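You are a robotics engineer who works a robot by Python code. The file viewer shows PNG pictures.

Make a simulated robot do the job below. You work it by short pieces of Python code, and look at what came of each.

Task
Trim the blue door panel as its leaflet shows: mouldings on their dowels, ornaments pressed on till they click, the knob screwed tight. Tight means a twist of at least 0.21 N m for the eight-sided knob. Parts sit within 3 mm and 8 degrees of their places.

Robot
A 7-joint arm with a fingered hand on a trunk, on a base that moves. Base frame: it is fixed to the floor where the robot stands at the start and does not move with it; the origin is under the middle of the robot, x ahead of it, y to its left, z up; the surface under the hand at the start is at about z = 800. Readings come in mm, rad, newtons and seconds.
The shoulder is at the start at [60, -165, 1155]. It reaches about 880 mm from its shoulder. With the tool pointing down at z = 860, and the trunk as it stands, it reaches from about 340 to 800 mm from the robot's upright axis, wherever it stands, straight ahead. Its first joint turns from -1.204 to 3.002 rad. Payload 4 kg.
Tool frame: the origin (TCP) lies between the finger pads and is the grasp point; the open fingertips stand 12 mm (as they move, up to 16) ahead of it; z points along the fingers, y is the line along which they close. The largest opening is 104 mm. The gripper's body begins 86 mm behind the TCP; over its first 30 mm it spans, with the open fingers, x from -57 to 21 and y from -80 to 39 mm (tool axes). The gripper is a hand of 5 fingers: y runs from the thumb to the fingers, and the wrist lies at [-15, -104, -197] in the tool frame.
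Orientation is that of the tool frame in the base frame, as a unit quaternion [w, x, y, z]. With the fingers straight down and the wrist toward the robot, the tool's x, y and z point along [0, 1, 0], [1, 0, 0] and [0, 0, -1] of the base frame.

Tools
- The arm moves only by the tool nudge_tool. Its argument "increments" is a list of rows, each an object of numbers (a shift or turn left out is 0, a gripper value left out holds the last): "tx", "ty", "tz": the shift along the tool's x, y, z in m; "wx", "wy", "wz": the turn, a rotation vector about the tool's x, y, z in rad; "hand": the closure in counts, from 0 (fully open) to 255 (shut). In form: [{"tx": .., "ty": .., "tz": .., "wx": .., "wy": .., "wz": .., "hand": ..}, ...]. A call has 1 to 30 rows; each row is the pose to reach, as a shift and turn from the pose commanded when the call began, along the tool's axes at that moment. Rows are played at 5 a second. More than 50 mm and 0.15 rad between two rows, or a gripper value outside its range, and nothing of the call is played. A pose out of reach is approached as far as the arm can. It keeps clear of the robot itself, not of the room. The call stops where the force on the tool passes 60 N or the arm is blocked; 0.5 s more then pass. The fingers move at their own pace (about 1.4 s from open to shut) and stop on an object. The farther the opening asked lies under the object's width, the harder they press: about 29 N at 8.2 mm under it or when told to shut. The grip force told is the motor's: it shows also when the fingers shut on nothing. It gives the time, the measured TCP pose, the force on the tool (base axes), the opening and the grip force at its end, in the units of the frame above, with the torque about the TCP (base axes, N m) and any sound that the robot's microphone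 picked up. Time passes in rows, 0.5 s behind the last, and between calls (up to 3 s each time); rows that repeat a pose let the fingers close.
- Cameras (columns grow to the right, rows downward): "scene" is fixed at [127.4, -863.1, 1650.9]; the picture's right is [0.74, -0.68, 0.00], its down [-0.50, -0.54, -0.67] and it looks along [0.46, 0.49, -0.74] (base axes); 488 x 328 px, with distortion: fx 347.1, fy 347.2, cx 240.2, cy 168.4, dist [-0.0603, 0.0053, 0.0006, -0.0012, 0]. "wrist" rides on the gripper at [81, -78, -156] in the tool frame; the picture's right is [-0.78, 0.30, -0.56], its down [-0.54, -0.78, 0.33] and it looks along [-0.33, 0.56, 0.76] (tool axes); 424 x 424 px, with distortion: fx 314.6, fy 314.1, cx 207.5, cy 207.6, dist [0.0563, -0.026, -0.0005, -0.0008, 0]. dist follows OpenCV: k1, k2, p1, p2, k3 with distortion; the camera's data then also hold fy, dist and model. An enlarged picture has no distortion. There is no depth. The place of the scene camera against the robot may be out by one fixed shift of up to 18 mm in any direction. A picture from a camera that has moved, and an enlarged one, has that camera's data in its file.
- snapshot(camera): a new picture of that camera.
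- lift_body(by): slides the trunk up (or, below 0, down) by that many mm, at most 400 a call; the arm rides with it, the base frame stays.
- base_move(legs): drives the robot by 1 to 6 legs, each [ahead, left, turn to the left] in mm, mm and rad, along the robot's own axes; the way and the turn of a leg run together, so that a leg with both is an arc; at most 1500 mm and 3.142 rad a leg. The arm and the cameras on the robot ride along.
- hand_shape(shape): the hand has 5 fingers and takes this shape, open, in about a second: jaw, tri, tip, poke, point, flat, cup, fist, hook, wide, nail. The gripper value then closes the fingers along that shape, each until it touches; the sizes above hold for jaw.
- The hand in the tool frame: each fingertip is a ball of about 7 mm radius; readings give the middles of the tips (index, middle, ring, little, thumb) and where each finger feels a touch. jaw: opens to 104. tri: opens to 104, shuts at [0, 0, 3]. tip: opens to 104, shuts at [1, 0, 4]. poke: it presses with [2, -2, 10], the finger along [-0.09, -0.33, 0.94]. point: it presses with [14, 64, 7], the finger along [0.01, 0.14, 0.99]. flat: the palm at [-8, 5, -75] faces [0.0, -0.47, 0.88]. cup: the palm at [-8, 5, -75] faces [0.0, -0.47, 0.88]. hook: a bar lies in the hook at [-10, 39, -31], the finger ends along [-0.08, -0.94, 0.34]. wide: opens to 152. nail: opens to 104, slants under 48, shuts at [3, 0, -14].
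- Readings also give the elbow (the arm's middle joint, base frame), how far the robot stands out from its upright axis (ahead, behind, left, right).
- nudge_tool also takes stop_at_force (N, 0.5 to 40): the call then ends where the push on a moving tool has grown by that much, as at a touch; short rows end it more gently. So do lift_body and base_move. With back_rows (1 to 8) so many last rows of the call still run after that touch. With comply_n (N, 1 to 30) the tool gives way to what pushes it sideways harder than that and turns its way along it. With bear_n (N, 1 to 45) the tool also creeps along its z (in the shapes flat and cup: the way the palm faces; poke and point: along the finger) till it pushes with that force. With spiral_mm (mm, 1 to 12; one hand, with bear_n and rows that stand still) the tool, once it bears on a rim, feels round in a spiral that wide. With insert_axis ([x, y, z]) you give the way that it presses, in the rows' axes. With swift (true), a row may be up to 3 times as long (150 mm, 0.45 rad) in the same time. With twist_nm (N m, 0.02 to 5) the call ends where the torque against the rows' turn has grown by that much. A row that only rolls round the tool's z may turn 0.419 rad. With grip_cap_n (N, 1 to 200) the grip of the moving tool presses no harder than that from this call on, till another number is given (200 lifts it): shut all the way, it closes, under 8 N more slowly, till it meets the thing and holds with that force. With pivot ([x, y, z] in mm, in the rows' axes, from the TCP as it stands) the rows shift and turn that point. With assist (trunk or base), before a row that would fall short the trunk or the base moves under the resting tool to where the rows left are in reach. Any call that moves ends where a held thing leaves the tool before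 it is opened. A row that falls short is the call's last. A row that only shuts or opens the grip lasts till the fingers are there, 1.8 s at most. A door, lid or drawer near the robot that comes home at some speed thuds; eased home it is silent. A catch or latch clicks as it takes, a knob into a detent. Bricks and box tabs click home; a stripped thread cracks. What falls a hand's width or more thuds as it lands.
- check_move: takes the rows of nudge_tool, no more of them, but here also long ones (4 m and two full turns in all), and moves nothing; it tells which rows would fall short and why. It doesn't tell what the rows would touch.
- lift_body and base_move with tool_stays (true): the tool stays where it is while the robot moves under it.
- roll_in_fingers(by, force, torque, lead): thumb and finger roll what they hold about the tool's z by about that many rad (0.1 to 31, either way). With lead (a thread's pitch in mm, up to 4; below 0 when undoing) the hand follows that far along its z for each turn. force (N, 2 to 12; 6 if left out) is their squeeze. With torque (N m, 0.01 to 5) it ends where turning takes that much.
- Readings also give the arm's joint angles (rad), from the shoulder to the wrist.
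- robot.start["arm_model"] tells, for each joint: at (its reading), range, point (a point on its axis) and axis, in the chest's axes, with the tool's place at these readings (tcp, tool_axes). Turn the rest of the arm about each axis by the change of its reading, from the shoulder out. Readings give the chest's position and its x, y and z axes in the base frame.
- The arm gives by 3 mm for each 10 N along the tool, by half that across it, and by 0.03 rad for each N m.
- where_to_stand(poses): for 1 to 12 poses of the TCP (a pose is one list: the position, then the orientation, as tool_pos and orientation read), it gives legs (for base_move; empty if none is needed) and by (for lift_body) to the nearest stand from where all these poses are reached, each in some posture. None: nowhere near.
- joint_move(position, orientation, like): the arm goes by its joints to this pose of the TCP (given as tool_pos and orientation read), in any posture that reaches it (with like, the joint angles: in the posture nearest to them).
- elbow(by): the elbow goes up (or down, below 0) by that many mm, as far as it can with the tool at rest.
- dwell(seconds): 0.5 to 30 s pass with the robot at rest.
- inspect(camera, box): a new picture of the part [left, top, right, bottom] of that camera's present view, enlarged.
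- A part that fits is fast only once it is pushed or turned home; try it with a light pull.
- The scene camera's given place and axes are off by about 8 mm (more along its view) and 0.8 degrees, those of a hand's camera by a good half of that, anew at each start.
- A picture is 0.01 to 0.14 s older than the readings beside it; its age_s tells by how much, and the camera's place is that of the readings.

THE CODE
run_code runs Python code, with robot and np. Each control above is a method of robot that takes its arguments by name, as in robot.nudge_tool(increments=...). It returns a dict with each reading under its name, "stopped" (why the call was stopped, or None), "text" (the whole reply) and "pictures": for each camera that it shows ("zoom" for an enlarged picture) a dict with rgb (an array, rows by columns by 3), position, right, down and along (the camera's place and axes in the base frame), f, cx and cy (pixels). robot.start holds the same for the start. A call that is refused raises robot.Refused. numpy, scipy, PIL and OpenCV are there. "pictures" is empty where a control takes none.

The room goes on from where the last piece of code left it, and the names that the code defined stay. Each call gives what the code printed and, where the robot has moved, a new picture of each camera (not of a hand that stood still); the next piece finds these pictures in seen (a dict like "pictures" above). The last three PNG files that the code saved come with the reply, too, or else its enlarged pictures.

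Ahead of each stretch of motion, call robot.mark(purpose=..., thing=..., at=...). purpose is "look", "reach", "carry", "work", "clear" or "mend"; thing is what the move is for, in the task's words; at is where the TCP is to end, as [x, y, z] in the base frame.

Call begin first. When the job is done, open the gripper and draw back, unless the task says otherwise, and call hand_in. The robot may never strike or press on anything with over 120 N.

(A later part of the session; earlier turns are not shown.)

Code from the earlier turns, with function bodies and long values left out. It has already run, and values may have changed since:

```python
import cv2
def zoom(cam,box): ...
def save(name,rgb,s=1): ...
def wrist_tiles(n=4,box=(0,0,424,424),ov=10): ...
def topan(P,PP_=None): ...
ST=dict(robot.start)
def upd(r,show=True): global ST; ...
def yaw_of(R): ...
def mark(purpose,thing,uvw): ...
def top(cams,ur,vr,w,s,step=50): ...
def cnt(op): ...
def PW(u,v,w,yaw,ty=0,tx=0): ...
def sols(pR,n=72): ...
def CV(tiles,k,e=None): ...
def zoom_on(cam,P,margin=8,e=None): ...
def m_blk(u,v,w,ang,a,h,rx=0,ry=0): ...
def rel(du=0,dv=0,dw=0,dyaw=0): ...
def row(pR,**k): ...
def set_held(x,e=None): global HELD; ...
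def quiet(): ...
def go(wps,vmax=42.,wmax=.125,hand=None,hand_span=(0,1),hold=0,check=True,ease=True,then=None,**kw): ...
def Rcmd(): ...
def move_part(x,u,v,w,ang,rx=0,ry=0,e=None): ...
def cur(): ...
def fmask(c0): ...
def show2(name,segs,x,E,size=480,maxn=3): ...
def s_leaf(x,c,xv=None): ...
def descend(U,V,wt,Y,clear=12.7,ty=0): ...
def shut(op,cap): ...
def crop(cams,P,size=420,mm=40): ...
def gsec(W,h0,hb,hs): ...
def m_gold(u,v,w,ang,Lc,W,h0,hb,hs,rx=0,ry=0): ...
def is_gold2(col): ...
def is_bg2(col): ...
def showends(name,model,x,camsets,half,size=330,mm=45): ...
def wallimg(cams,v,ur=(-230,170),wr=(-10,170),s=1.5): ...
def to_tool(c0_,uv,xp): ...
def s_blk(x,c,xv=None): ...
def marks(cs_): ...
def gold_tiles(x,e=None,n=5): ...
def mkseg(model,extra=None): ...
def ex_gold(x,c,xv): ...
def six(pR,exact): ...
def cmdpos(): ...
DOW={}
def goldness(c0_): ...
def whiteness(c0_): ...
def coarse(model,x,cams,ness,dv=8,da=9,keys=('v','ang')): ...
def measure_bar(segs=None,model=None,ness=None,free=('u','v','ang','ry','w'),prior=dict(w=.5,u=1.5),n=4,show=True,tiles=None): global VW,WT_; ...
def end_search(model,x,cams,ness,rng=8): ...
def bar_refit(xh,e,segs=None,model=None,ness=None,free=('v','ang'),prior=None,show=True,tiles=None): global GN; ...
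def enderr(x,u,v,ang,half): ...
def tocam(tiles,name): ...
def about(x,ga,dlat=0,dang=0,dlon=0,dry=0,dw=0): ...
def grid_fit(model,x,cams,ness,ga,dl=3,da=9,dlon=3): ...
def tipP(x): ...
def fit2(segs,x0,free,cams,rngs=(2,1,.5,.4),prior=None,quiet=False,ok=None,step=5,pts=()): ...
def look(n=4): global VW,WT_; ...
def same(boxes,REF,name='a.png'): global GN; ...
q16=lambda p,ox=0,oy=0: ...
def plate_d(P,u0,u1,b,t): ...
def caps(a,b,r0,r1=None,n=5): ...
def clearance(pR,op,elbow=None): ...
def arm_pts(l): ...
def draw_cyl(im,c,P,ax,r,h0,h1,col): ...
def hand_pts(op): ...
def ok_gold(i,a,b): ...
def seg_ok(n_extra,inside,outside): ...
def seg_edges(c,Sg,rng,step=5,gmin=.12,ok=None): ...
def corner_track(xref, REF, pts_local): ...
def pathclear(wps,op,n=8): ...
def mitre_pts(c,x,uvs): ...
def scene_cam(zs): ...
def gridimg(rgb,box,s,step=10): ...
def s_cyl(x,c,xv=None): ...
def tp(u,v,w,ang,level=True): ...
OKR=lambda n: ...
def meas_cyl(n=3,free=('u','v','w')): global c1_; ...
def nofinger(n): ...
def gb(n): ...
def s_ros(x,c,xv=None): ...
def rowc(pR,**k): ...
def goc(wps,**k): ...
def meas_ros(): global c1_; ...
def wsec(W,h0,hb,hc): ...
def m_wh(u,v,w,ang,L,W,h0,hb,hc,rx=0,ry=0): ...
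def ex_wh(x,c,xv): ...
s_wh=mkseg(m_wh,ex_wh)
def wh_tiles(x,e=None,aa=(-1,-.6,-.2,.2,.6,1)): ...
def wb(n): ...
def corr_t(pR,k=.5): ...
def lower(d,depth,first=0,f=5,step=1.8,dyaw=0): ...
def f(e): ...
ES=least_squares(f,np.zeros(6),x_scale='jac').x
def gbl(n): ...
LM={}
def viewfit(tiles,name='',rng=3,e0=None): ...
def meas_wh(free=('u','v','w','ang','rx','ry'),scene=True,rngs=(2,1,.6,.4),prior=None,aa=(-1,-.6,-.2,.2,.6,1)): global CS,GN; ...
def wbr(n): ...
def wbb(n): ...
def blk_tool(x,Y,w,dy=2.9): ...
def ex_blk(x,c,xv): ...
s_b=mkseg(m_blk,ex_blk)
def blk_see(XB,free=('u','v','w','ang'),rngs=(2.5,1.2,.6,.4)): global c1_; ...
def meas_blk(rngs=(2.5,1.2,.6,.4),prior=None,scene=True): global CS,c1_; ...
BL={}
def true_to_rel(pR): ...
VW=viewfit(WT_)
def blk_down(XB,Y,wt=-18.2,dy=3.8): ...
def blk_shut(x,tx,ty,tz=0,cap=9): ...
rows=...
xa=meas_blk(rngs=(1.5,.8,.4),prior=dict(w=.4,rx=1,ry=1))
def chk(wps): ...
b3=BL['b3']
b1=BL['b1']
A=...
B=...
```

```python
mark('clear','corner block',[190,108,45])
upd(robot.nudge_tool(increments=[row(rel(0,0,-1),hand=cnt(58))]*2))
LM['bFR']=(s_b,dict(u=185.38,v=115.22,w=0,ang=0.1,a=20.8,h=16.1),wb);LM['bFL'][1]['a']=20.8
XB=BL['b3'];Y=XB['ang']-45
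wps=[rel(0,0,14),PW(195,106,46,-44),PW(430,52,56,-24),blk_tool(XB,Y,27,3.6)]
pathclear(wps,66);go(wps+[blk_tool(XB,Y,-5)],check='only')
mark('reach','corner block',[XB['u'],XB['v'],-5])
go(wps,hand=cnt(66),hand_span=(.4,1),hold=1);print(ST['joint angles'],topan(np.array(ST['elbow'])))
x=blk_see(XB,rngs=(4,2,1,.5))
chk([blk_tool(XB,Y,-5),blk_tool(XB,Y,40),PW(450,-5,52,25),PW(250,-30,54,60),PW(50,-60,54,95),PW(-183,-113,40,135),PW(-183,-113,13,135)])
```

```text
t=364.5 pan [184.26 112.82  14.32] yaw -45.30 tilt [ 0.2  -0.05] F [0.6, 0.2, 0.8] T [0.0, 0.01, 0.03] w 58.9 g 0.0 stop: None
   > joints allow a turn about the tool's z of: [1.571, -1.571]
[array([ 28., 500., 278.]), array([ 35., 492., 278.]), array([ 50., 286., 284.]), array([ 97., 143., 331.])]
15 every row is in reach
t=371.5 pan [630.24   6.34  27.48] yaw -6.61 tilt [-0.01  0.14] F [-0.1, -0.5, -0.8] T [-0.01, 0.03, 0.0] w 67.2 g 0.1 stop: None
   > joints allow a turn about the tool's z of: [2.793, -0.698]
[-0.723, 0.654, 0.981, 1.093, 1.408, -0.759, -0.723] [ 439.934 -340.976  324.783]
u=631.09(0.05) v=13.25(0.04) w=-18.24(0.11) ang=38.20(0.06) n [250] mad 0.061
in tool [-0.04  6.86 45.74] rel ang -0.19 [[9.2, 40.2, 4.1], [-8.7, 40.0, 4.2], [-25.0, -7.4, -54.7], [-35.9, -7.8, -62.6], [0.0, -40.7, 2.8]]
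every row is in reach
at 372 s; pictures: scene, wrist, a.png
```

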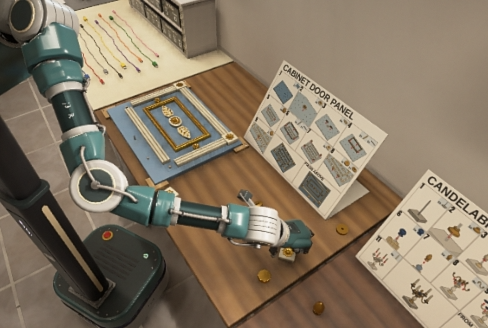

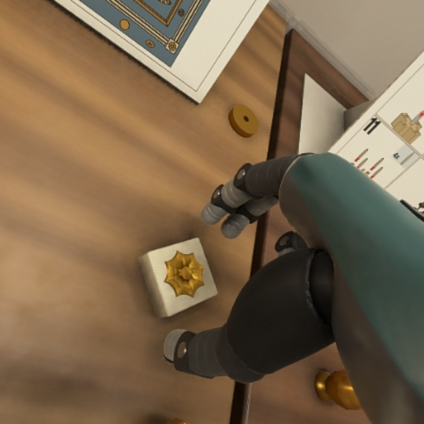

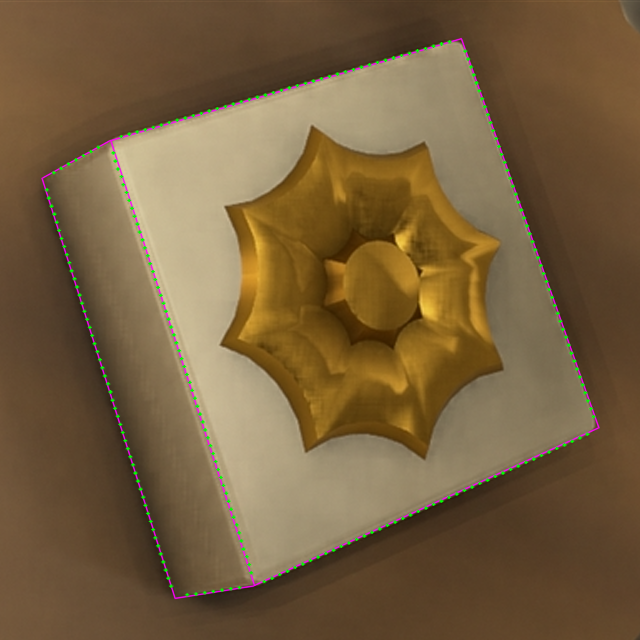

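```python
XB=dict(x,w=-18.2);Y=XB['ang']-45.4
x=blk_down(XB,Y,dy=3.4)
Ts=[zoom('scene',b) for b in ([100,75,190,135],[160,75,250,135],[110,125,200,185],[165,120,255,180])];cP=CV(Ts,'scene',ES)
save('b.png',top(cP,(-240,330),(-230,170),8,2.2,20))
for k,fr in (('wl',['u','v','ang']),('wn',['u','v','ang']),('wr',['u','v','ang']),('wf',['u','v','ang'])):
    xx,E=fit2(s_wh,LM[k][1],fr,cP,rngs=(1.5,.8,.6),ok=wb,prior=dict(u=.3,v=.3,ang=.2));LM[k]=(s_wh,xx,wb)
```

```text
t=373.4 pan [631.63  10.99  -5.67] yaw -7.08 tilt [0.1  0.07] F [-0.2, -0.5, 0.7] T [-0.04, -0.03, 0.03] w 67.2 g 0.0 stop: None
   > joints allow a turn about the tool's z of: [2.443, -0.524]
u=631.38(0.05) v=12.78(0.04) w=-18.71(0.10) ang=38.22(0.07) n [250] mad 0.053
in tool [ 0.45  1.73 13.04] rel ang 0.30 [[9.2, 40.2, 4.1], [-8.7, 40.0, 4.2], [-25.0, -7.4, -54.7], [-35.9, -7.8, -62.6], [0.0, -40.7, 2.8]]
u=-184.93(0.04) v=-0.39(0.08) ang=89.63(0.03) n [51, 18] mad 0.049
u=-0.07(0.05) v=-116.01(0.02) ang=-0.08(0.01) n [73, 109, 14] mad 0.135
u=185.92(0.03) v=-0.20(0.04) ang=90.00(0.03) n [58, 117] mad 0.110
u=0.59(0.30) v=115.12(0.02) ang=-0.20(0.01) n [18, 127, 41] mad 0.061
at 373 s; pictures: scene, wrist, a.png, b.png
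```

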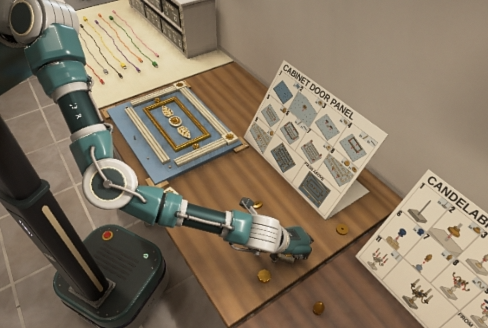

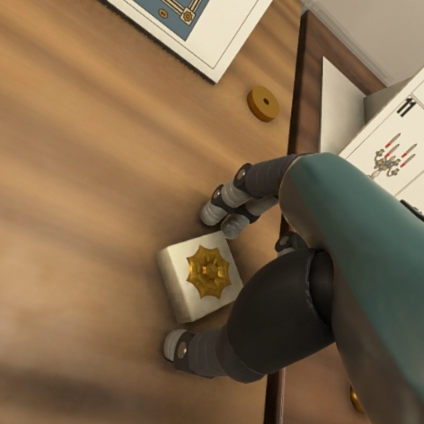

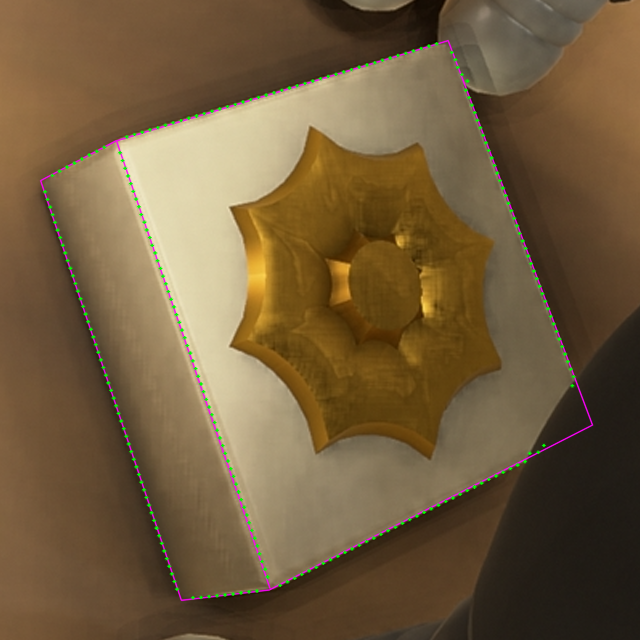

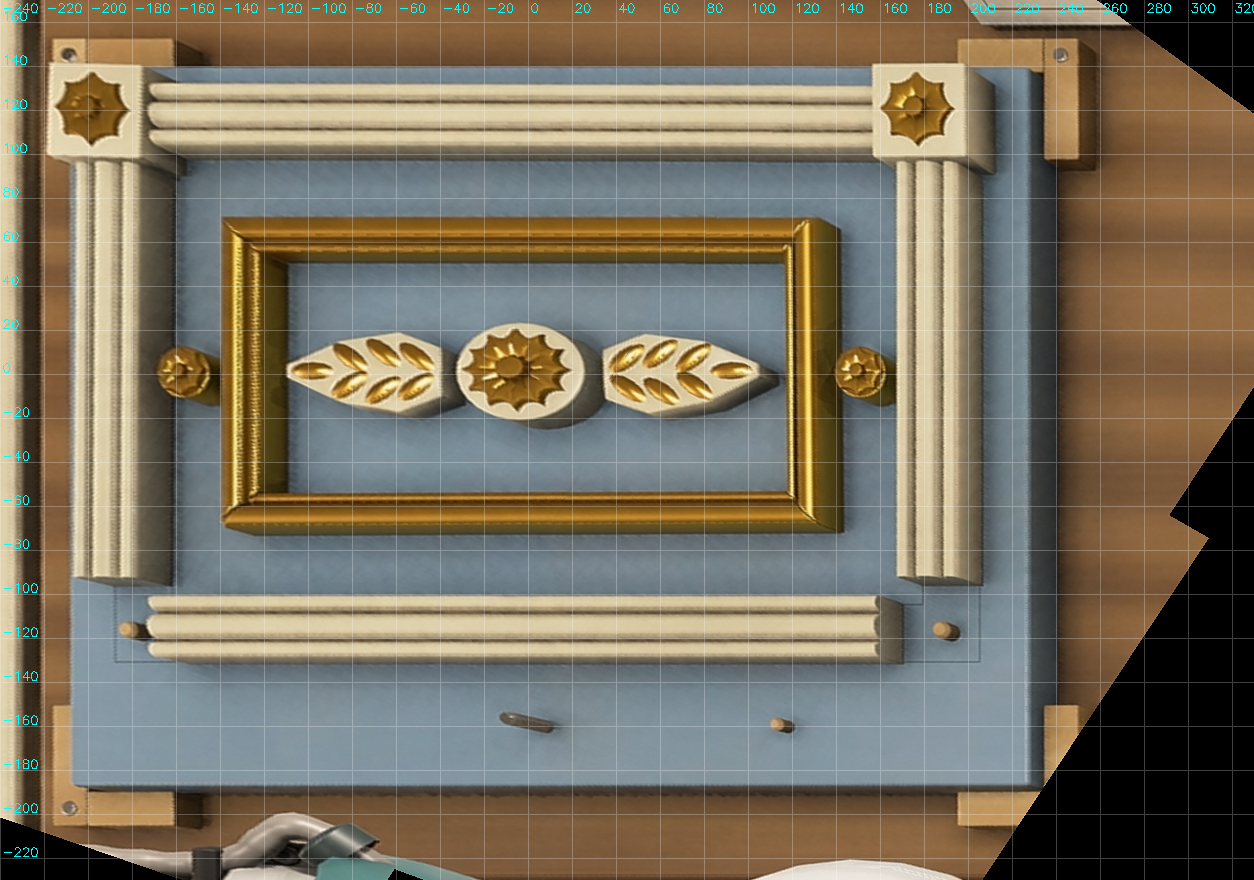

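```python
x=blk_shut(x,.5,-1.9,-.6)
```

```text
t=375.1 pan [629.44   8.51  -3.55] yaw -7.12 tilt [ 0.07 -0.01] F [0.3, 0.0, 0.4] T [-0.01, -0.03, -0.01] w 46.2 g 9.0 stop: None
   > mean force: [-0.34, 0.2, -0.09]
   > touch: [[5.3, 25.2, 3.5], [-6.3, 25.8, 4.2], -, -, [-1.4, -27.7, 3.2]]
   > joints allow a turn about the tool's z of: [2.443, -0.524]
u=630.72(0.06) v=11.35(0.05) w=-17.55(0.11) ang=39.52(0.08) n [247] mad 0.058
in tool [-0.93  2.99 14.  ] rel ang 1.65 [[9.4, 29.0, 3.9], [-8.8, 29.3, 4.3], [-24.9, -6.7, -62.5], [-35.7, -6.8, -67.8], [-0.3, -34.0, 3.3]]
at 375 s; pictures: scene, wrist, a.png
```

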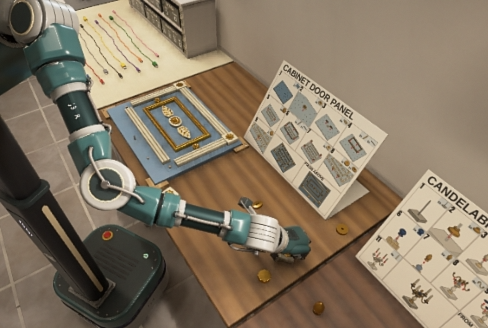

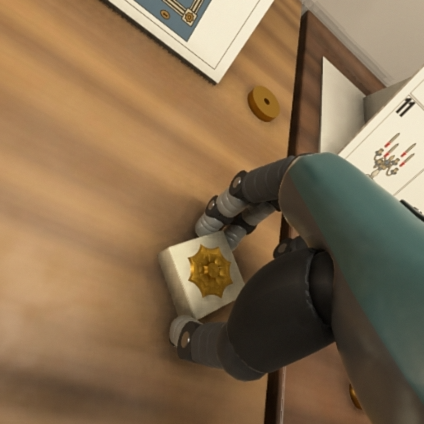

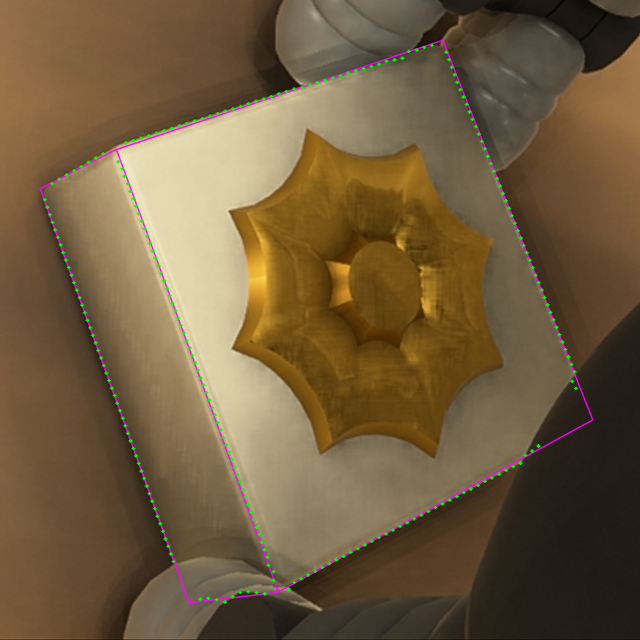

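```python
set_held(x)
wps=[rel(0,0,14),PW(612,8,40,-4),PW(400,-5,58,32),PW(100,-45,60,85),PW(-150,-105,52,128),tp(-186.7,-116.5,24,180)]
go(wps+[tp(-185.4,-115.2,0,180)],check='only')
mark('carry','corner block',[-183,-113,14])
go(wps,hold=1);print(ST['joint angles'],topan(np.array(ST['elbow'])),ST['fingertips'])
xa=meas_blk(rngs=(3,1.5,.8,.4),scene=False)
```

```text
in hand [-0.93  2.99 14.  ] [  -0.04   -0.06 -133.35]
24 every row is in reach
t=381.1 pan [-184.37 -115.42   37.09] yaw 133.25 tilt [0.06 0.07] F [-0.1, 0.0, 0.7] T [-0.04, 0.0, 0.0] w 45.0 g 7.9 stop: None
   > touch: [[5.8, 24.8, 4.3], [-6.1, 26.2, 3.9], -, -, [-2.5, -27.8, 2.9]]
   > joints allow a turn about the tool's z of: [1.571, -2.618]
[0.333, 0.257, -0.698, 1.588, 0.993, -1.41, -1.152] [ 175.823 -163.87   215.283] [[8.8, 28.2, 4.4], [-8.8, 29.3, 4.3], [-25.3, -4.4, -65.0], [-37.0, -5.1, -70.2], [-0.3, -34.0, 3.3]]
view: lines 0 mad 0.000 dowels 0 mad 0.000 marks ['gn', 'wl', 'wn'] mad 0.147 e [0.4 0.2 1.3 0.4 0.1 1.2] sd tcp [0.29 0.13 0.45]
{'u': -188.29, 'v': -116.77, 'w': 22.31, 'ang': 179.86, 'rx': 0.11, 'ry': -0.08}
u=-188.22(0.10) v=-116.19(0.07) w=22.24(0.12) ang=180.52(0.11) rx=-1.09(0.24) ry=0.23(0.10) n [172] mad 0.024
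true-cmd [-1.75 -0.59 -1.73] [-2.2 -0.2 -2.5]
at 381 s; pictures: scene, wrist, a.png
```

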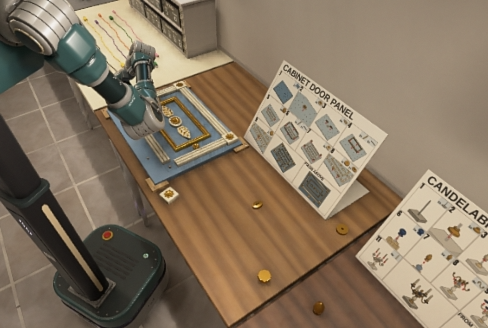

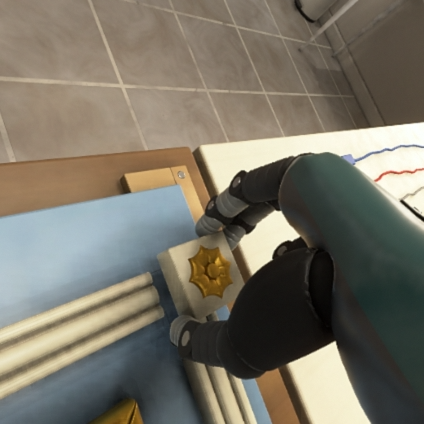

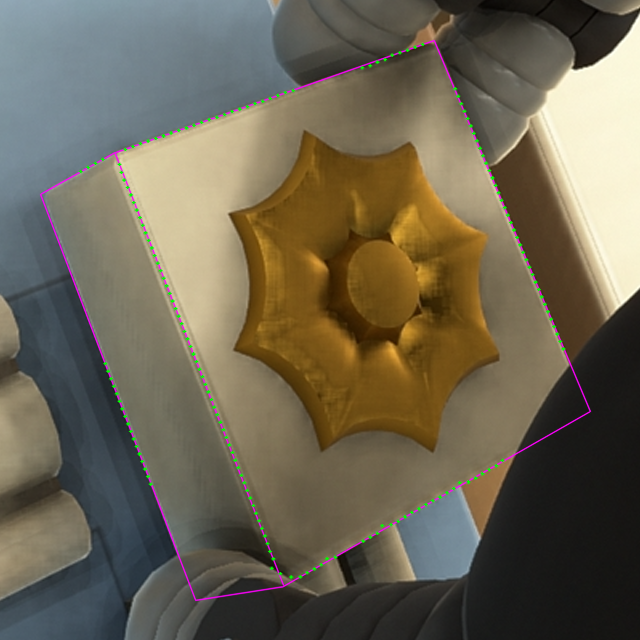

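```python
xa=dict(xa,rx=-.7,ry=0,v=-116.3);set_held(xa,VW['e']);DOW.pop('b-1-1',None)
goc([corr_t(tp(-186.7,-116.6,w_,180,False),.6) for w_ in (19,15.5,12,9,9)],stop_at_force=3)
xa=meas_blk(rngs=(1.5,.8,.4),prior=dict(w=.4,rx=1,ry=1),scene=False)
save('b.png',zoom('wrist',[120,220,250,350])['rgb'],1.5)
```

```text
in hand [-1.23  2.61 14.07] [  -0.85    0.02 -132.69]
t=382.2 pan [-184.12 -113.94   21.28] yaw 132.85 tilt [0.9  0.42] F [0.0, -0.7, 0.0] T [0.03, -0.02, 0.0] w 45.0 g 8.0 stop: None
   > touch: [[5.5, 24.7, 3.9], [-6.0, 26.5, 4.4], -, -, [-1.7, -27.9, 3.1]]
   > joints allow a turn about the tool's z of: [1.571, -2.618]
view: lines 0 mad 0.000 dowels 0 mad 0.000 marks ['gl', 'gn', 'wl', 'wn'] mad 0.239 e [ 0.5 -0.1 -0.1 -0.1 -0.1  0.4] sd tcp [0.16 0.13 0.34]
{'u': -187.12, 'v': -114.91, 'w': 7.58, 'ang': -179.85, 'rx': 0.11, 'ry': 0.33}
u=-186.84(0.10) v=-114.97(0.07) w=7.71(0.13) ang=-180.57(0.11) rx=-0.32(0.24) ry=0.59(0.10) n [163] mad 0.021
true-cmd [-1.28  1.57 -1.91] [-1.7 -5.2  2.7]
at 382 s; pictures: scene, wrist, a.png, b.png
```

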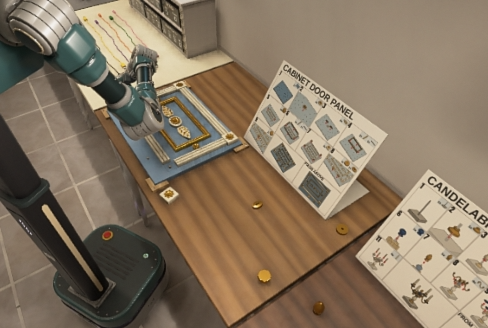

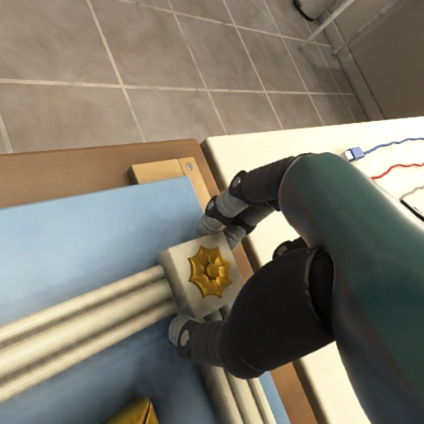

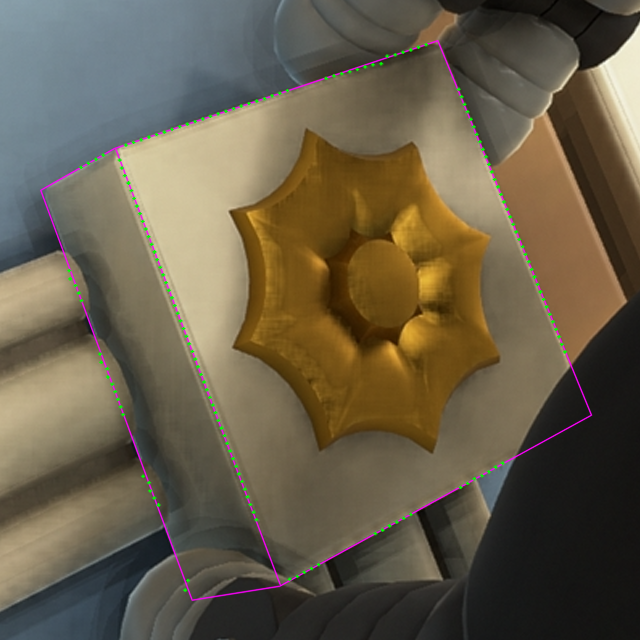

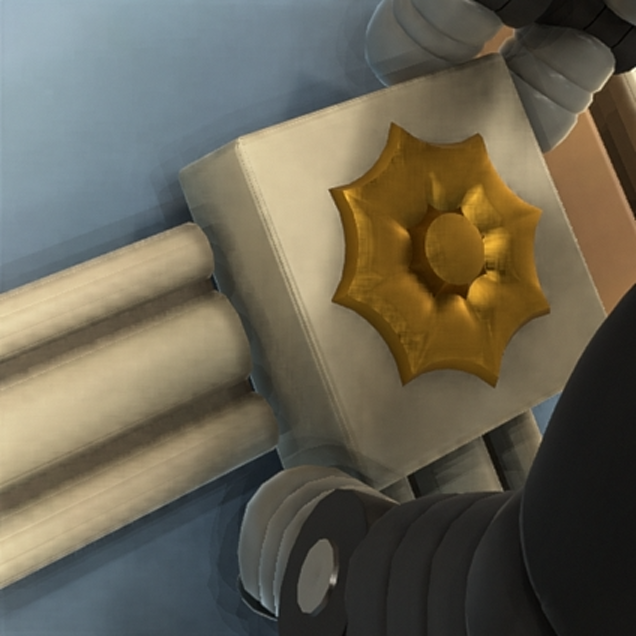

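```python
set_held(xa,VW['e'])
rows=[row(rel(.8,-.3,-.3,.2)),row(rel(1.3,-.5,-.8,.4))]+[row(rel(1.3,-.5,-d_,.4)) for d_ in (1.8,3.2,4.7,6.2,7.7,9,10,10)]
upd(robot.nudge_tool(increments=rows,stop_at_force=8));print(ST['fingertips'])
xa=meas_blk(rngs=(1.5,.8,.4),prior=dict(w=.4,rx=1,ry=1),scene=False)
```

```text
in hand [-1.    2.46 13.95] [  -1.28    0.27 -133.41]
t=384.4 pan [-181.47 -114.52   13.92] yaw 133.21 tilt [0.72 0.49] F [-1.9, 0.5, 3.8] T [-0.02, -0.04, -0.03] w 45.1 g 9.1 stop: None
   > touch: [[4.9, 24.9, 2.9], [-5.8, 25.7, 4.3], -, -, [-1.4, -26.9, 2.8]]
   > joints allow a turn about the tool's z of: [1.571, -2.443]
[[8.8, 27.4, 3.3], [-8.8, 29.3, 4.3], [-24.9, -4.5, -64.6], [-36.5, -6.4, -70.7], [0.2, -30.7, 2.8]]
view: lines 0 mad 0.000 dowels 0 mad 0.000 marks ['gl', 'gn', 'wl', 'wn'] mad 0.152 e [ 0.4 -0.1  1.9  1.1 -0.2  1. ] sd tcp [0.17 0.13 0.31]
{'u': -185.43, 'v': -116.17, 'w': -1.17, 'ang': 179.8, 'rx': -0.33, 'ry': 0.4}
u=-186.33(0.23) v=-115.28(0.08) w=-0.47(0.28) ang=182.38(0.14) rx=-0.42(0.26) ry=0.17(0.16) n [128] mad 0.016
true-cmd [-1.21  0.96 -0.44] [-1.7 -1.7  2.1]
at 384 s; pictures: scene, wrist, a.png
```

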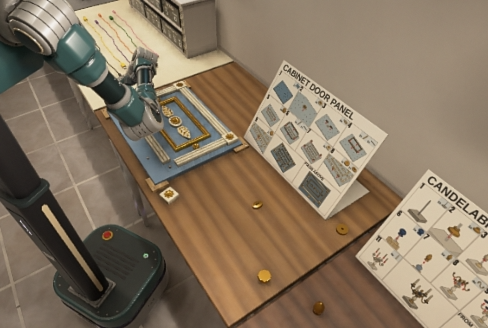

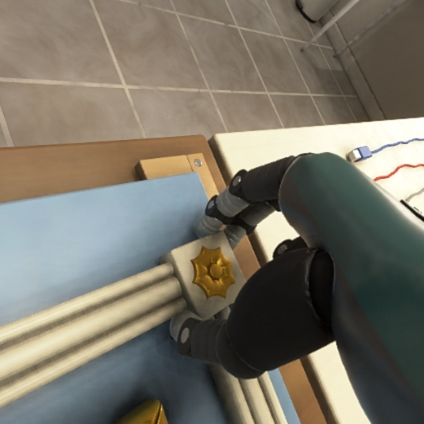

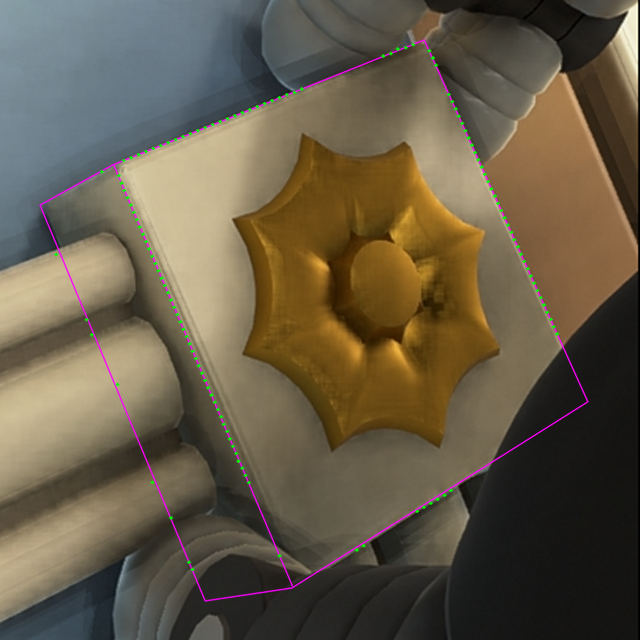

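```python
mark('work','corner block',[-182,-114,12])
xa=dict(xa,u=-185.6,v=-115.3,w=.3)
rows=[row(move_part(xa,-185.6,-115.55,.3-d_,xa['ang']-a_,rx=xa['rx'],ry=xa['ry'])) for d_,a_ in ((.5,1.),(1.0,1.8),(1.5,1.8),(1.5,1.8))]
upd(robot.nudge_tool(increments=rows,stop_at_force=8));print(ST['fingertips'])
xa=meas_blk(rngs=(1.5,.8,.4),prior=dict(w=.4,rx=1,ry=1),scene=False)
```

```text
t=385.7 pan [-181.44 -116.32   13.87] yaw 131.46 tilt [0.86 0.81] F [-2.2, -0.1, 3.8] T [0.0, 0.01, -0.01] w 44.8 g 8.0 stop: None
   > touch: [[5.7, 24.0, 3.7], [-5.8, 25.1, 4.1], -, -, [-1.0, -28.0, 3.2]]
   > joints allow a turn about the tool's z of: [1.571, -2.618]
   > heard: snap
[[10.3, 26.3, 3.5], [-8.8, 29.3, 4.3], [-24.9, -4.4, -65.0], [-37.2, -5.3, -70.0], [1.0, -31.7, 3.0]]
view: lines 0 mad 0.000 dowels 0 mad 0.000 marks ['gl', 'gn', 'wl', 'wn'] mad 0.187 e [ 0.3  1.   2.2  0.2 -0.7  1.2] sd tcp [0.19 0.14 0.34]
{'u': -185.25, 'v': -116.86, 'w': -1.98, 'ang': 178.03, 'rx': -0.03, 'ry': 0.31}
u=-186.10(0.20) v=-114.82(0.10) w=-1.38(0.24) ang=178.20(0.19) rx=-4.41(0.36) ry=-2.02(0.17) n [124] mad 0.072
true-cmd [-0.39  0.46 -0.4 ] [-7.1 -0.3  2.8]
at 386 s; pictures: scene, wrist, a.png
```

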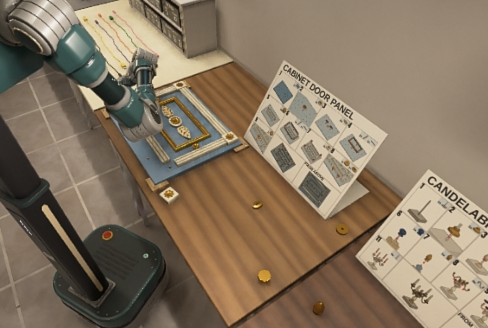

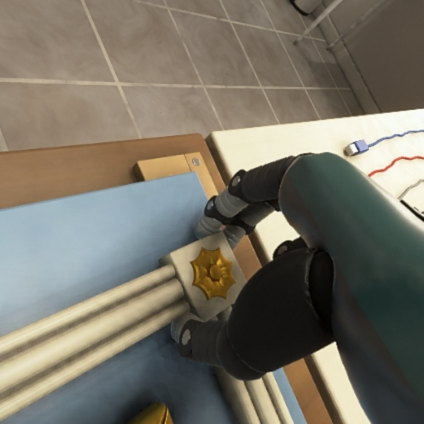

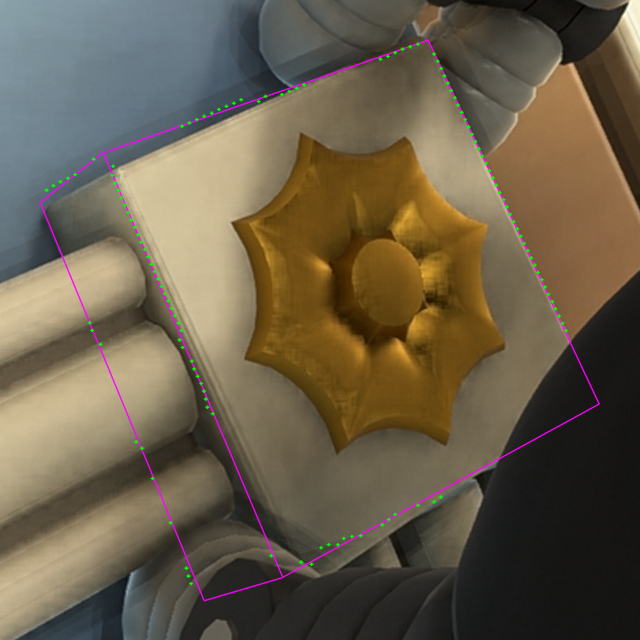

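```python
upd(robot.nudge_tool(increments=[row(rel(0,-.6,d_)) for d_ in (1.0,1.8,2.4,2.9,3.3,3.3,3.3,3.3)],stop_at_force=7,grip_cap_n=7))
```

```text
t=387.5 pan [-180.03 -116.1    13.88] yaw 131.47 tilt [0.88 0.76] F [-1.4, 1.3, -2.2] T [-0.03, 0.02, -0.02] w 44.8 g 6.3 stop: None
   > mean force: [-0.91, 1.86, -2.64]
   > touch: [[5.0, 23.6, 2.9], [-6.2, 25.2, 4.0], -, -, [-1.1, -27.3, 2.7]]
   > joints allow a turn about the tool's z of: [1.571, -2.618]
at 388 s; pictures: scene, wrist
```

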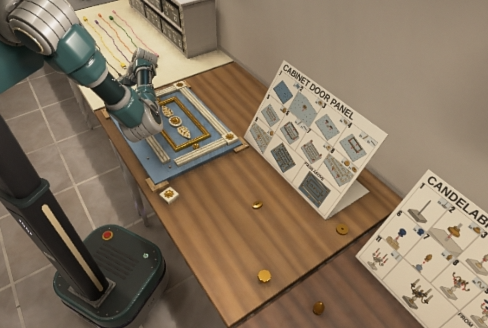

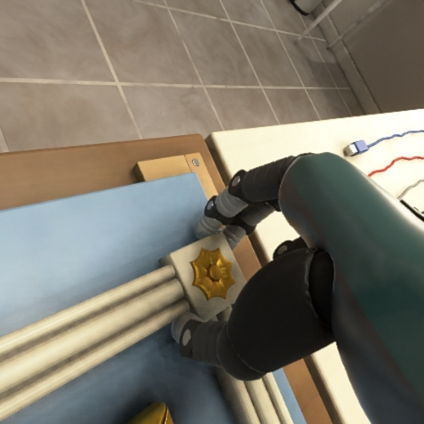

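```python
mark('clear','corner block',[-170,-112,45])
upd(robot.nudge_tool(increments=[row(rel(0,0,-1),hand=cnt(57))]*2))
xo=dict(u=-185.38,v=-115.22,w=0,ang=180.5,a=20.8,h=16.1)
WT_=wrist_tiles(4);VW=viewfit(WT_);c1_=CV([zoom_on('wrist',m_blk(**xo),margin=10,e=VW['e'])],'wrist',VW['e'])[0]
x_,E=fit2(s_b,xo,['u','v','w','ang'],[c1_],rngs=(1.5,.8,.4),prior=dict(w=.3));show2('a.png',s_b,x_,E,size=500)
LM['bNL']=(s_b,dict(xo,ang=x_['ang']),wb)
cs=CV([zoom('scene',[130,165,211,220])],'scene',ES)
XB=BL['b1'];Y=XB['ang']+135
im=top(cs,(200,330),(-240,-120),-4,7,10)
T=blk_tool(XB,Y,-4.4,3.6)
for tip in ([9,39,4],[-9,39,4],[0,-39,3],[9,51,-9],[-9,51,-9]):
    P=topan(T[0]+T[1]@np.array(tip));cv2.circle(im,(int((P[0]-200)*7),int((-120-P[1])*7)),int(7.5*7),(255,0,255),1)
save('b.png',im)
W_=[rel(0,0,14),PW(-170,-110,46,132),PW(60,-100,58,138),PW(240,-145,52,Y),blk_tool(XB,Y,27,3.6)]
chk(W_+[blk_tool(XB,Y,-5),blk_tool(XB,Y,42),PW(235,-135,50,185),PW(183,-113,40,225),PW(183,-113,13,225)])
```

```text
t=389.2 pan [-181.09 -116.34   15.27] yaw 131.49 tilt [0.76 0.64] F [0.1, 0.4, 0.2] T [0.01, -0.02, 0.02] w 56.6 g 0.0 stop: None
   > joints allow a turn about the tool's z of: [1.571, -2.618]
view: lines 0 mad 0.000 dowels 0 mad 0.000 marks ['gl', 'gn', 'wl', 'wn'] mad 0.182 e [ 0.5  1.1  1.6 -0.4 -0.9  1.3] sd tcp [0.2  0.14 0.35]
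u=-185.24(0.10) v=-115.59(0.03) w=-0.19(0.14) ang=182.45(0.11) n [131] mad 0.029
every row is in reach
at 389 s; pictures: scene, wrist, a.png, b.png
```

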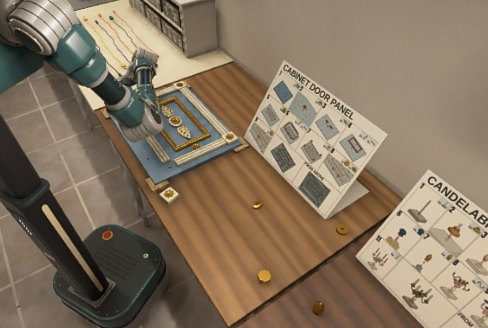

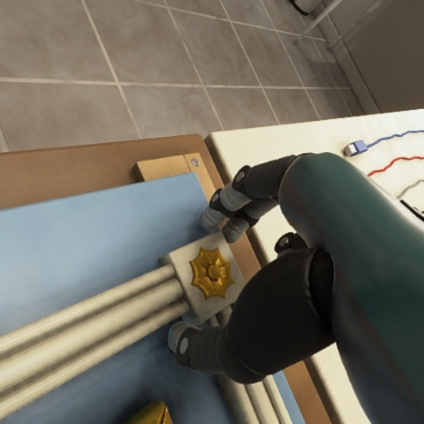

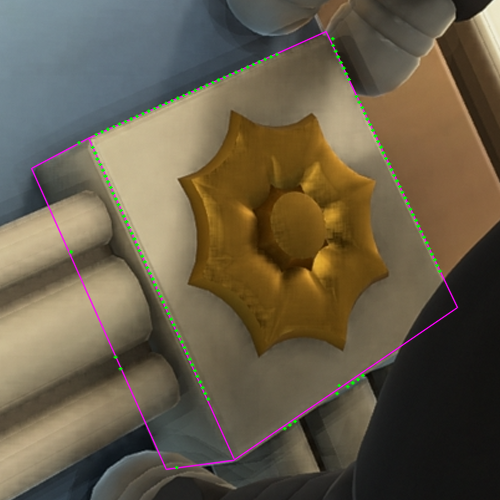

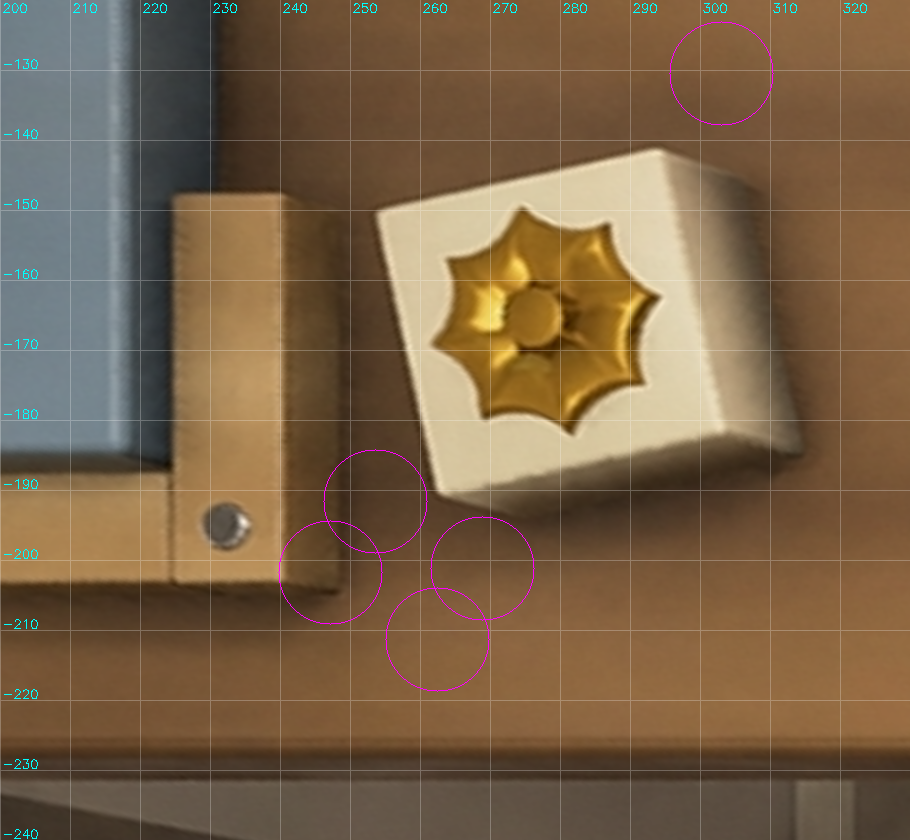

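```python
import inspect as _i
W_=[rel(0,0,14),PW(-170,-110,46,132),PW(60,-100,58,138),PW(240,-145,52,Y),blk_tool(XB,Y,27,3.6)]
mark('reach','corner block (near right)',[XB['u'],XB['v'],-4.5])
r=go(W_,hand=cnt(63),hand_span=(.25,.7),hold=1)
print(r['elbow'],r['joint angles'] if 'joint angles' in r else '')
x=blk_see(XB,rngs=(4,2,1,.5))
```

```text
t=393.3 pan [ 282.32 -162.01   25.51] yaw 147.46 tilt [-0.12  0.2 ] F [1.3, -0.3, -0.4] T [0.06, -0.02, 0.0] w 61.1 g 0.0 stop: None
   > joints allow a turn about the tool's z of: [2.443, -2.094]
[286.3, -458.4, 1234.9] [-0.956, 1.087, 0.183, 1.915, 1.6, -1.21, -2.126]
u=280.17(0.06) v=-166.22(0.02) w=-18.05(0.11) ang=12.52(0.06) n [252] mad 0.068
in tool [ 0.54  4.56 43.57] rel ang 0.06 [[9.1, 38.1, 3.5], [-8.7, 38.8, 2.9], [-25.3, -6.8, -56.0], [-36.4, -9.2, -61.9], [0.4, -39.9, 3.1]]
at 393 s; pictures: scene, wrist, a.png
```

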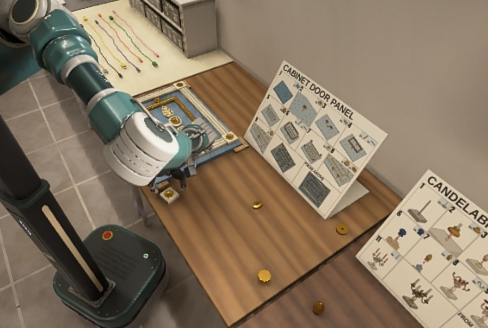

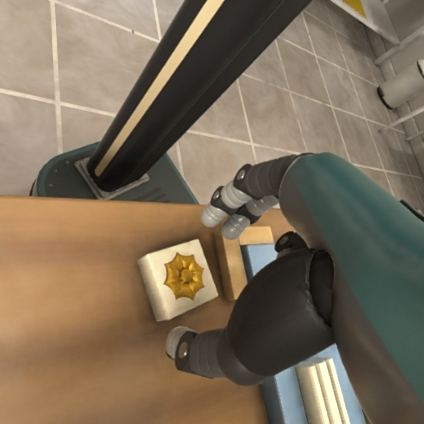

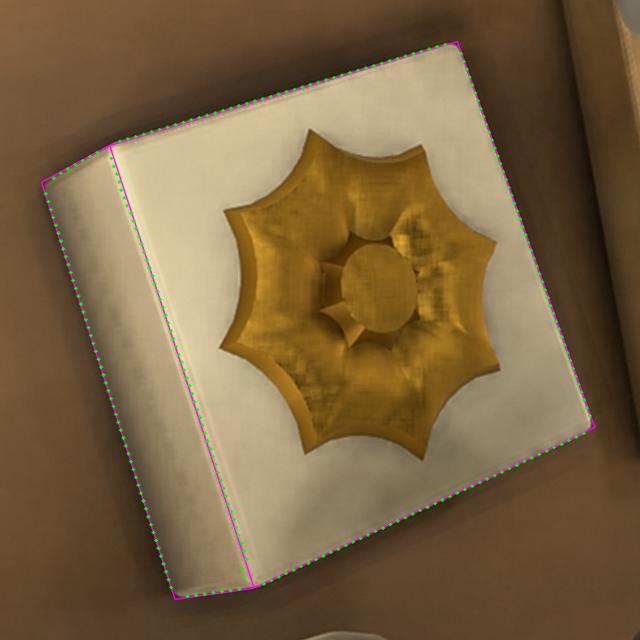

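```python
XB=dict(x)
x=blk_down(XB,Y,dy=3.4)
```

```text
t=395.3 pan [ 283.13 -163.37   -5.63] yaw 147.29 tilt [-0.2   0.17] F [-0.2, -0.3, 0.2] T [0.04, -0.02, 0.03] w 61.1 g 0.1 stop: None
   > joints allow a turn about the tool's z of: [2.443, -2.793]
u=280.45(0.07) v=-165.60(0.03) w=-18.64(0.10) ang=12.51(0.07) n [247] mad 0.055
in tool [-1.    3.29 13.02] rel ang 0.22 [[9.1, 38.1, 3.5], [-8.7, 38.8, 2.9], [-25.3, -6.8, -56.0], [-36.4, -9.2, -61.9], [0.4, -39.9, 3.1]]
at 395 s; pictures: scene, wrist, a.png
```

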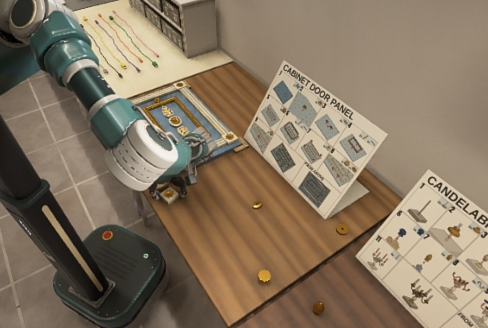

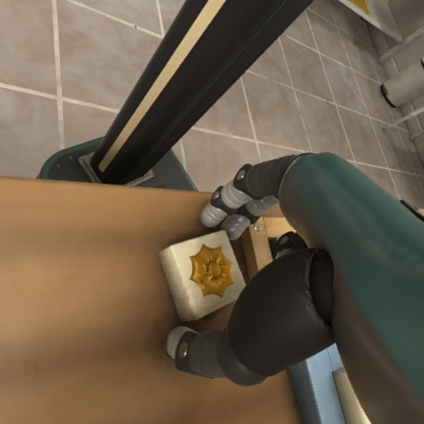

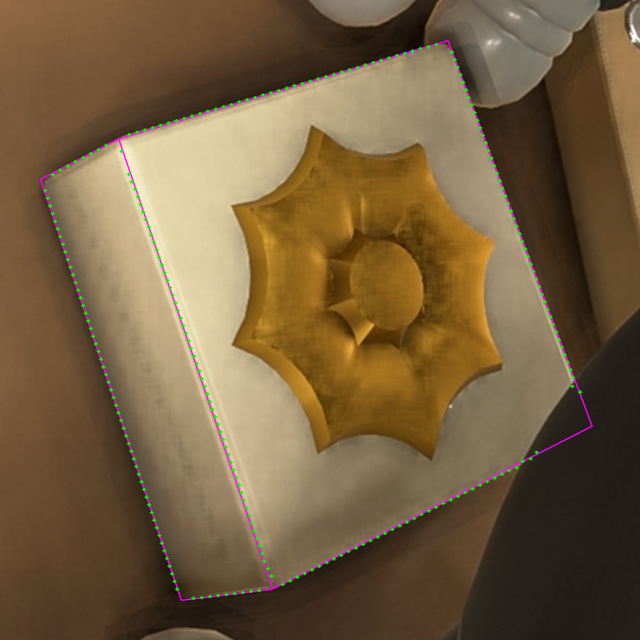

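```python
x=blk_shut(x,-1.0,0,-0.3)
set_held(x)
```

```text
t=397.0 pan [ 280.37 -162.7    -4.84] yaw 147.45 tilt [-0.13  0.15] F [0.0, -0.1, -0.2] T [0.01, 0.01, -0.02] w 41.7 g 8.0 stop: None
   > mean force: [-0.04, -0.1, 0.25]
   > touch: [[6.8, 22.9, 3.9], [-4.1, 22.9, 2.9], -, -, [1.8, -20.4, 1.7]]
   > joints allow a turn about the tool's z of: [2.443, -2.793]
u=277.97(0.12) v=-164.87(0.04) w=-20.65(0.19) ang=13.54(0.13) n [127] mad 0.122
in tool [-0.83  3.08 15.82] rel ang 1.09 [[7.6, 28.6, 4.7], [-9.1, 26.1, 1.8], [-25.0, -7.7, -62.2], [-36.0, -7.3, -68.6], [0.2, -26.6, 2.4]]
in hand [-0.83  3.08 15.82] [ 0.01 -0.2  46.09]
at 397 s; pictures: scene, wrist, a.png
```

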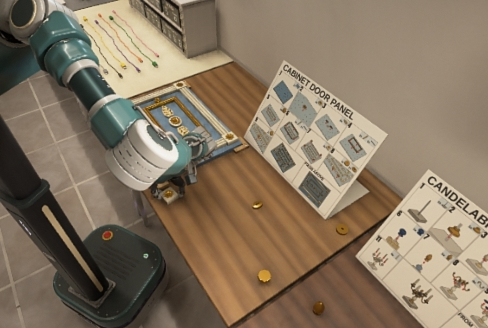

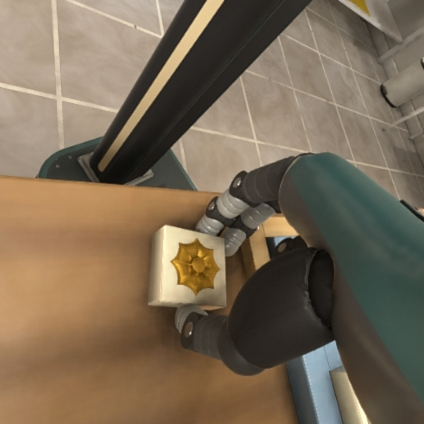

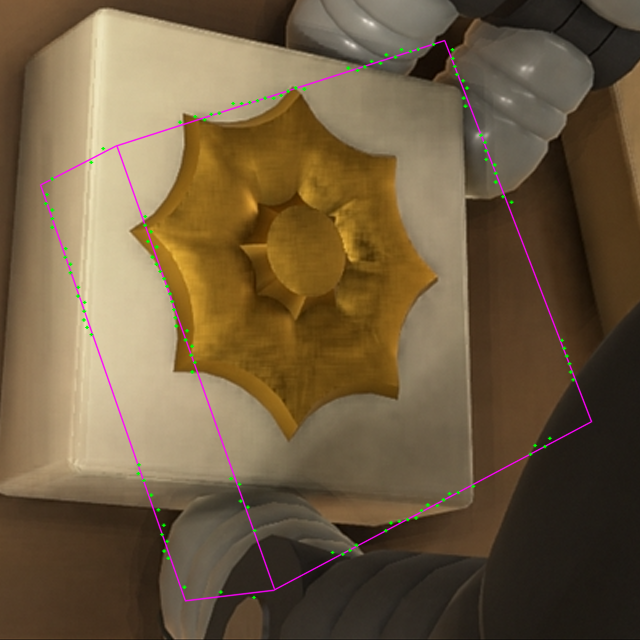

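```python
best=None
for a0 in (-15,-10,-5):
  for du,dv in ((0,0),(4,-2),(6,0),(4,3),(7,-4)):
    x0=dict(XB,u=XB['u']+du,v=XB['v']+dv,ang=a0,rx=0,ry=0,w=-18.4)
    c1_=CV([zoom_on('wrist',m_blk(**x0),margin=14)],'wrist')[0]
    x,E=fit2(s_b,x0,['u','v','ang'],[c1_],rngs=(6,4,2,1,.5))
show2('a.png',s_b,x,E,size=640)
```

```text
u=280.84(0.03) v=-166.54(0.02) ang=-12.51(0.10) n [206] mad 0.121
u=287.93(0.02) v=-168.09(0.02) ang=-11.74(0.06) n [302] mad 0.080
u=287.94(0.02) v=-168.08(0.02) ang=-11.71(0.06) n [299] mad 0.080
u=287.94(0.02) v=-168.06(0.02) ang=-11.75(0.06) n [299] mad 0.078
u=287.93(0.02) v=-168.09(0.02) ang=-11.72(0.06) n [296] mad 0.078
u=280.43(0.04) v=-166.47(0.02) ang=-12.37(0.10) n [225] mad 0.129
u=287.94(0.02) v=-168.08(0.02) ang=-11.72(0.06) n [316] mad 0.079
u=287.95(0.02) v=-168.06(0.02) ang=-11.74(0.06) n [313] mad 0.080
u=287.93(0.02) v=-168.06(0.02) ang=-11.74(0.06) n [318] mad 0.081
u=287.94(0.02) v=-168.09(0.02) ang=-11.74(0.06) n [312] mad 0.075
u=280.33(0.03) v=-166.42(0.02) ang=-12.04(0.10) n [223] mad 0.127
u=287.94(0.02) v=-168.06(0.02) ang=-11.72(0.06) n [321] mad 0.074
u=287.94(0.02) v=-168.07(0.02) ang=-11.73(0.06) n [317] mad 0.080
u=287.94(0.02) v=-168.08(0.02) ang=-11.74(0.06) n [321] mad 0.082
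u=287.93(0.02) v=-168.08(0.02) ang=-11.75(0.06) n [319] mad 0.083
at 397 s; pictures: a.png
```

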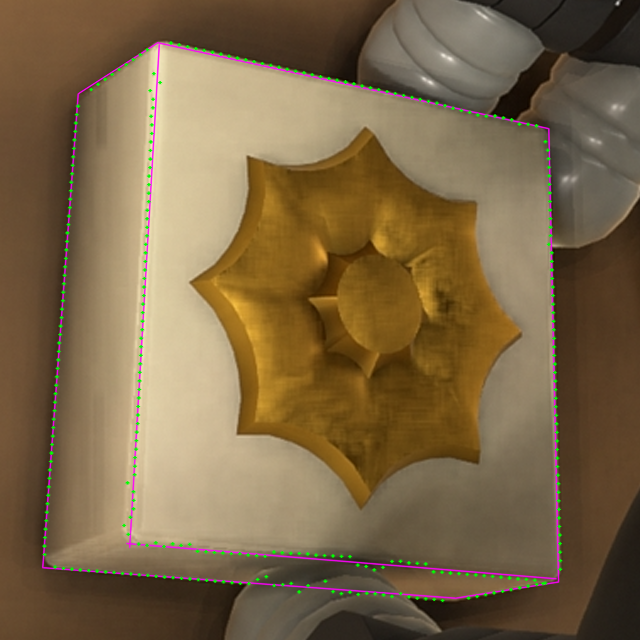

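```python
XB=dict(x);XB.pop('rx',0);XB.pop('ry',0)
Y=XB['ang']+135-.2
print(XB,Y,topan(cur()[0])-topan(cmdpos()))
mark('mend','corner block (near right): grip anew',[XB['u'],XB['v'],-4.5])
p0=topan(cmdpos());y0=yaw_of(Rcmd());T=blk_tool(XB,Y,-4.4,3.4);p1=topan(T[0])
rows=[dict(hand=cnt(63))]
for s in (.12,.35,.6,.85,1,1,1):
    q=p0+(p1-p0)*s;rows.append(dict(rowc(PW(*q,y0+(Y-y0)*s)),hand=cnt(63)))
print(robot.check_move(increments=rows)['text'].split('\n')[0])
upd(robot.nudge_tool(increments=rows,stop_at_force=4))
x=blk_see(XB,rngs=(4,2,1,.5))
print(topan(cur()[0])-topan(cmdpos()))
```

```text
{'u': 287.9323129635145, 'v': -168.07891216701864, 'ang': -11.748098002359159, 'w': -18.4, 'a': 21.0, 'h': 16.1} 123.05190199764084 [-0.733  0.856 -0.548]
every row is in reach
t=399.7 pan [ 291.56 -165.12   -4.98] yaw 122.90 tilt [0.05 0.02] F [-0.5, 0.3, -0.4] T [0.03, 0.01, 0.0] w 61.6 g 0.0 stop: None
   > mean force: [0.25, 0.28, 0.02]
   > joints allow a turn about the tool's z of: [2.094, -3.316]
u=288.69(0.06) v=-167.49(0.02) w=-18.04(0.10) ang=-11.70(0.07) n [256] mad 0.067
in tool [ 0.42  3.69 13.06] rel ang 0.40 [[9.7, 37.6, 3.5], [-9.4, 37.8, 2.3], [-24.7, -7.2, -55.1], [-37.0, -8.9, -62.3], [-0.4, -39.1, 2.9]]
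[ 0.874  1.226 -0.527]
at 400 s; pictures: scene, wrist, a.png
```

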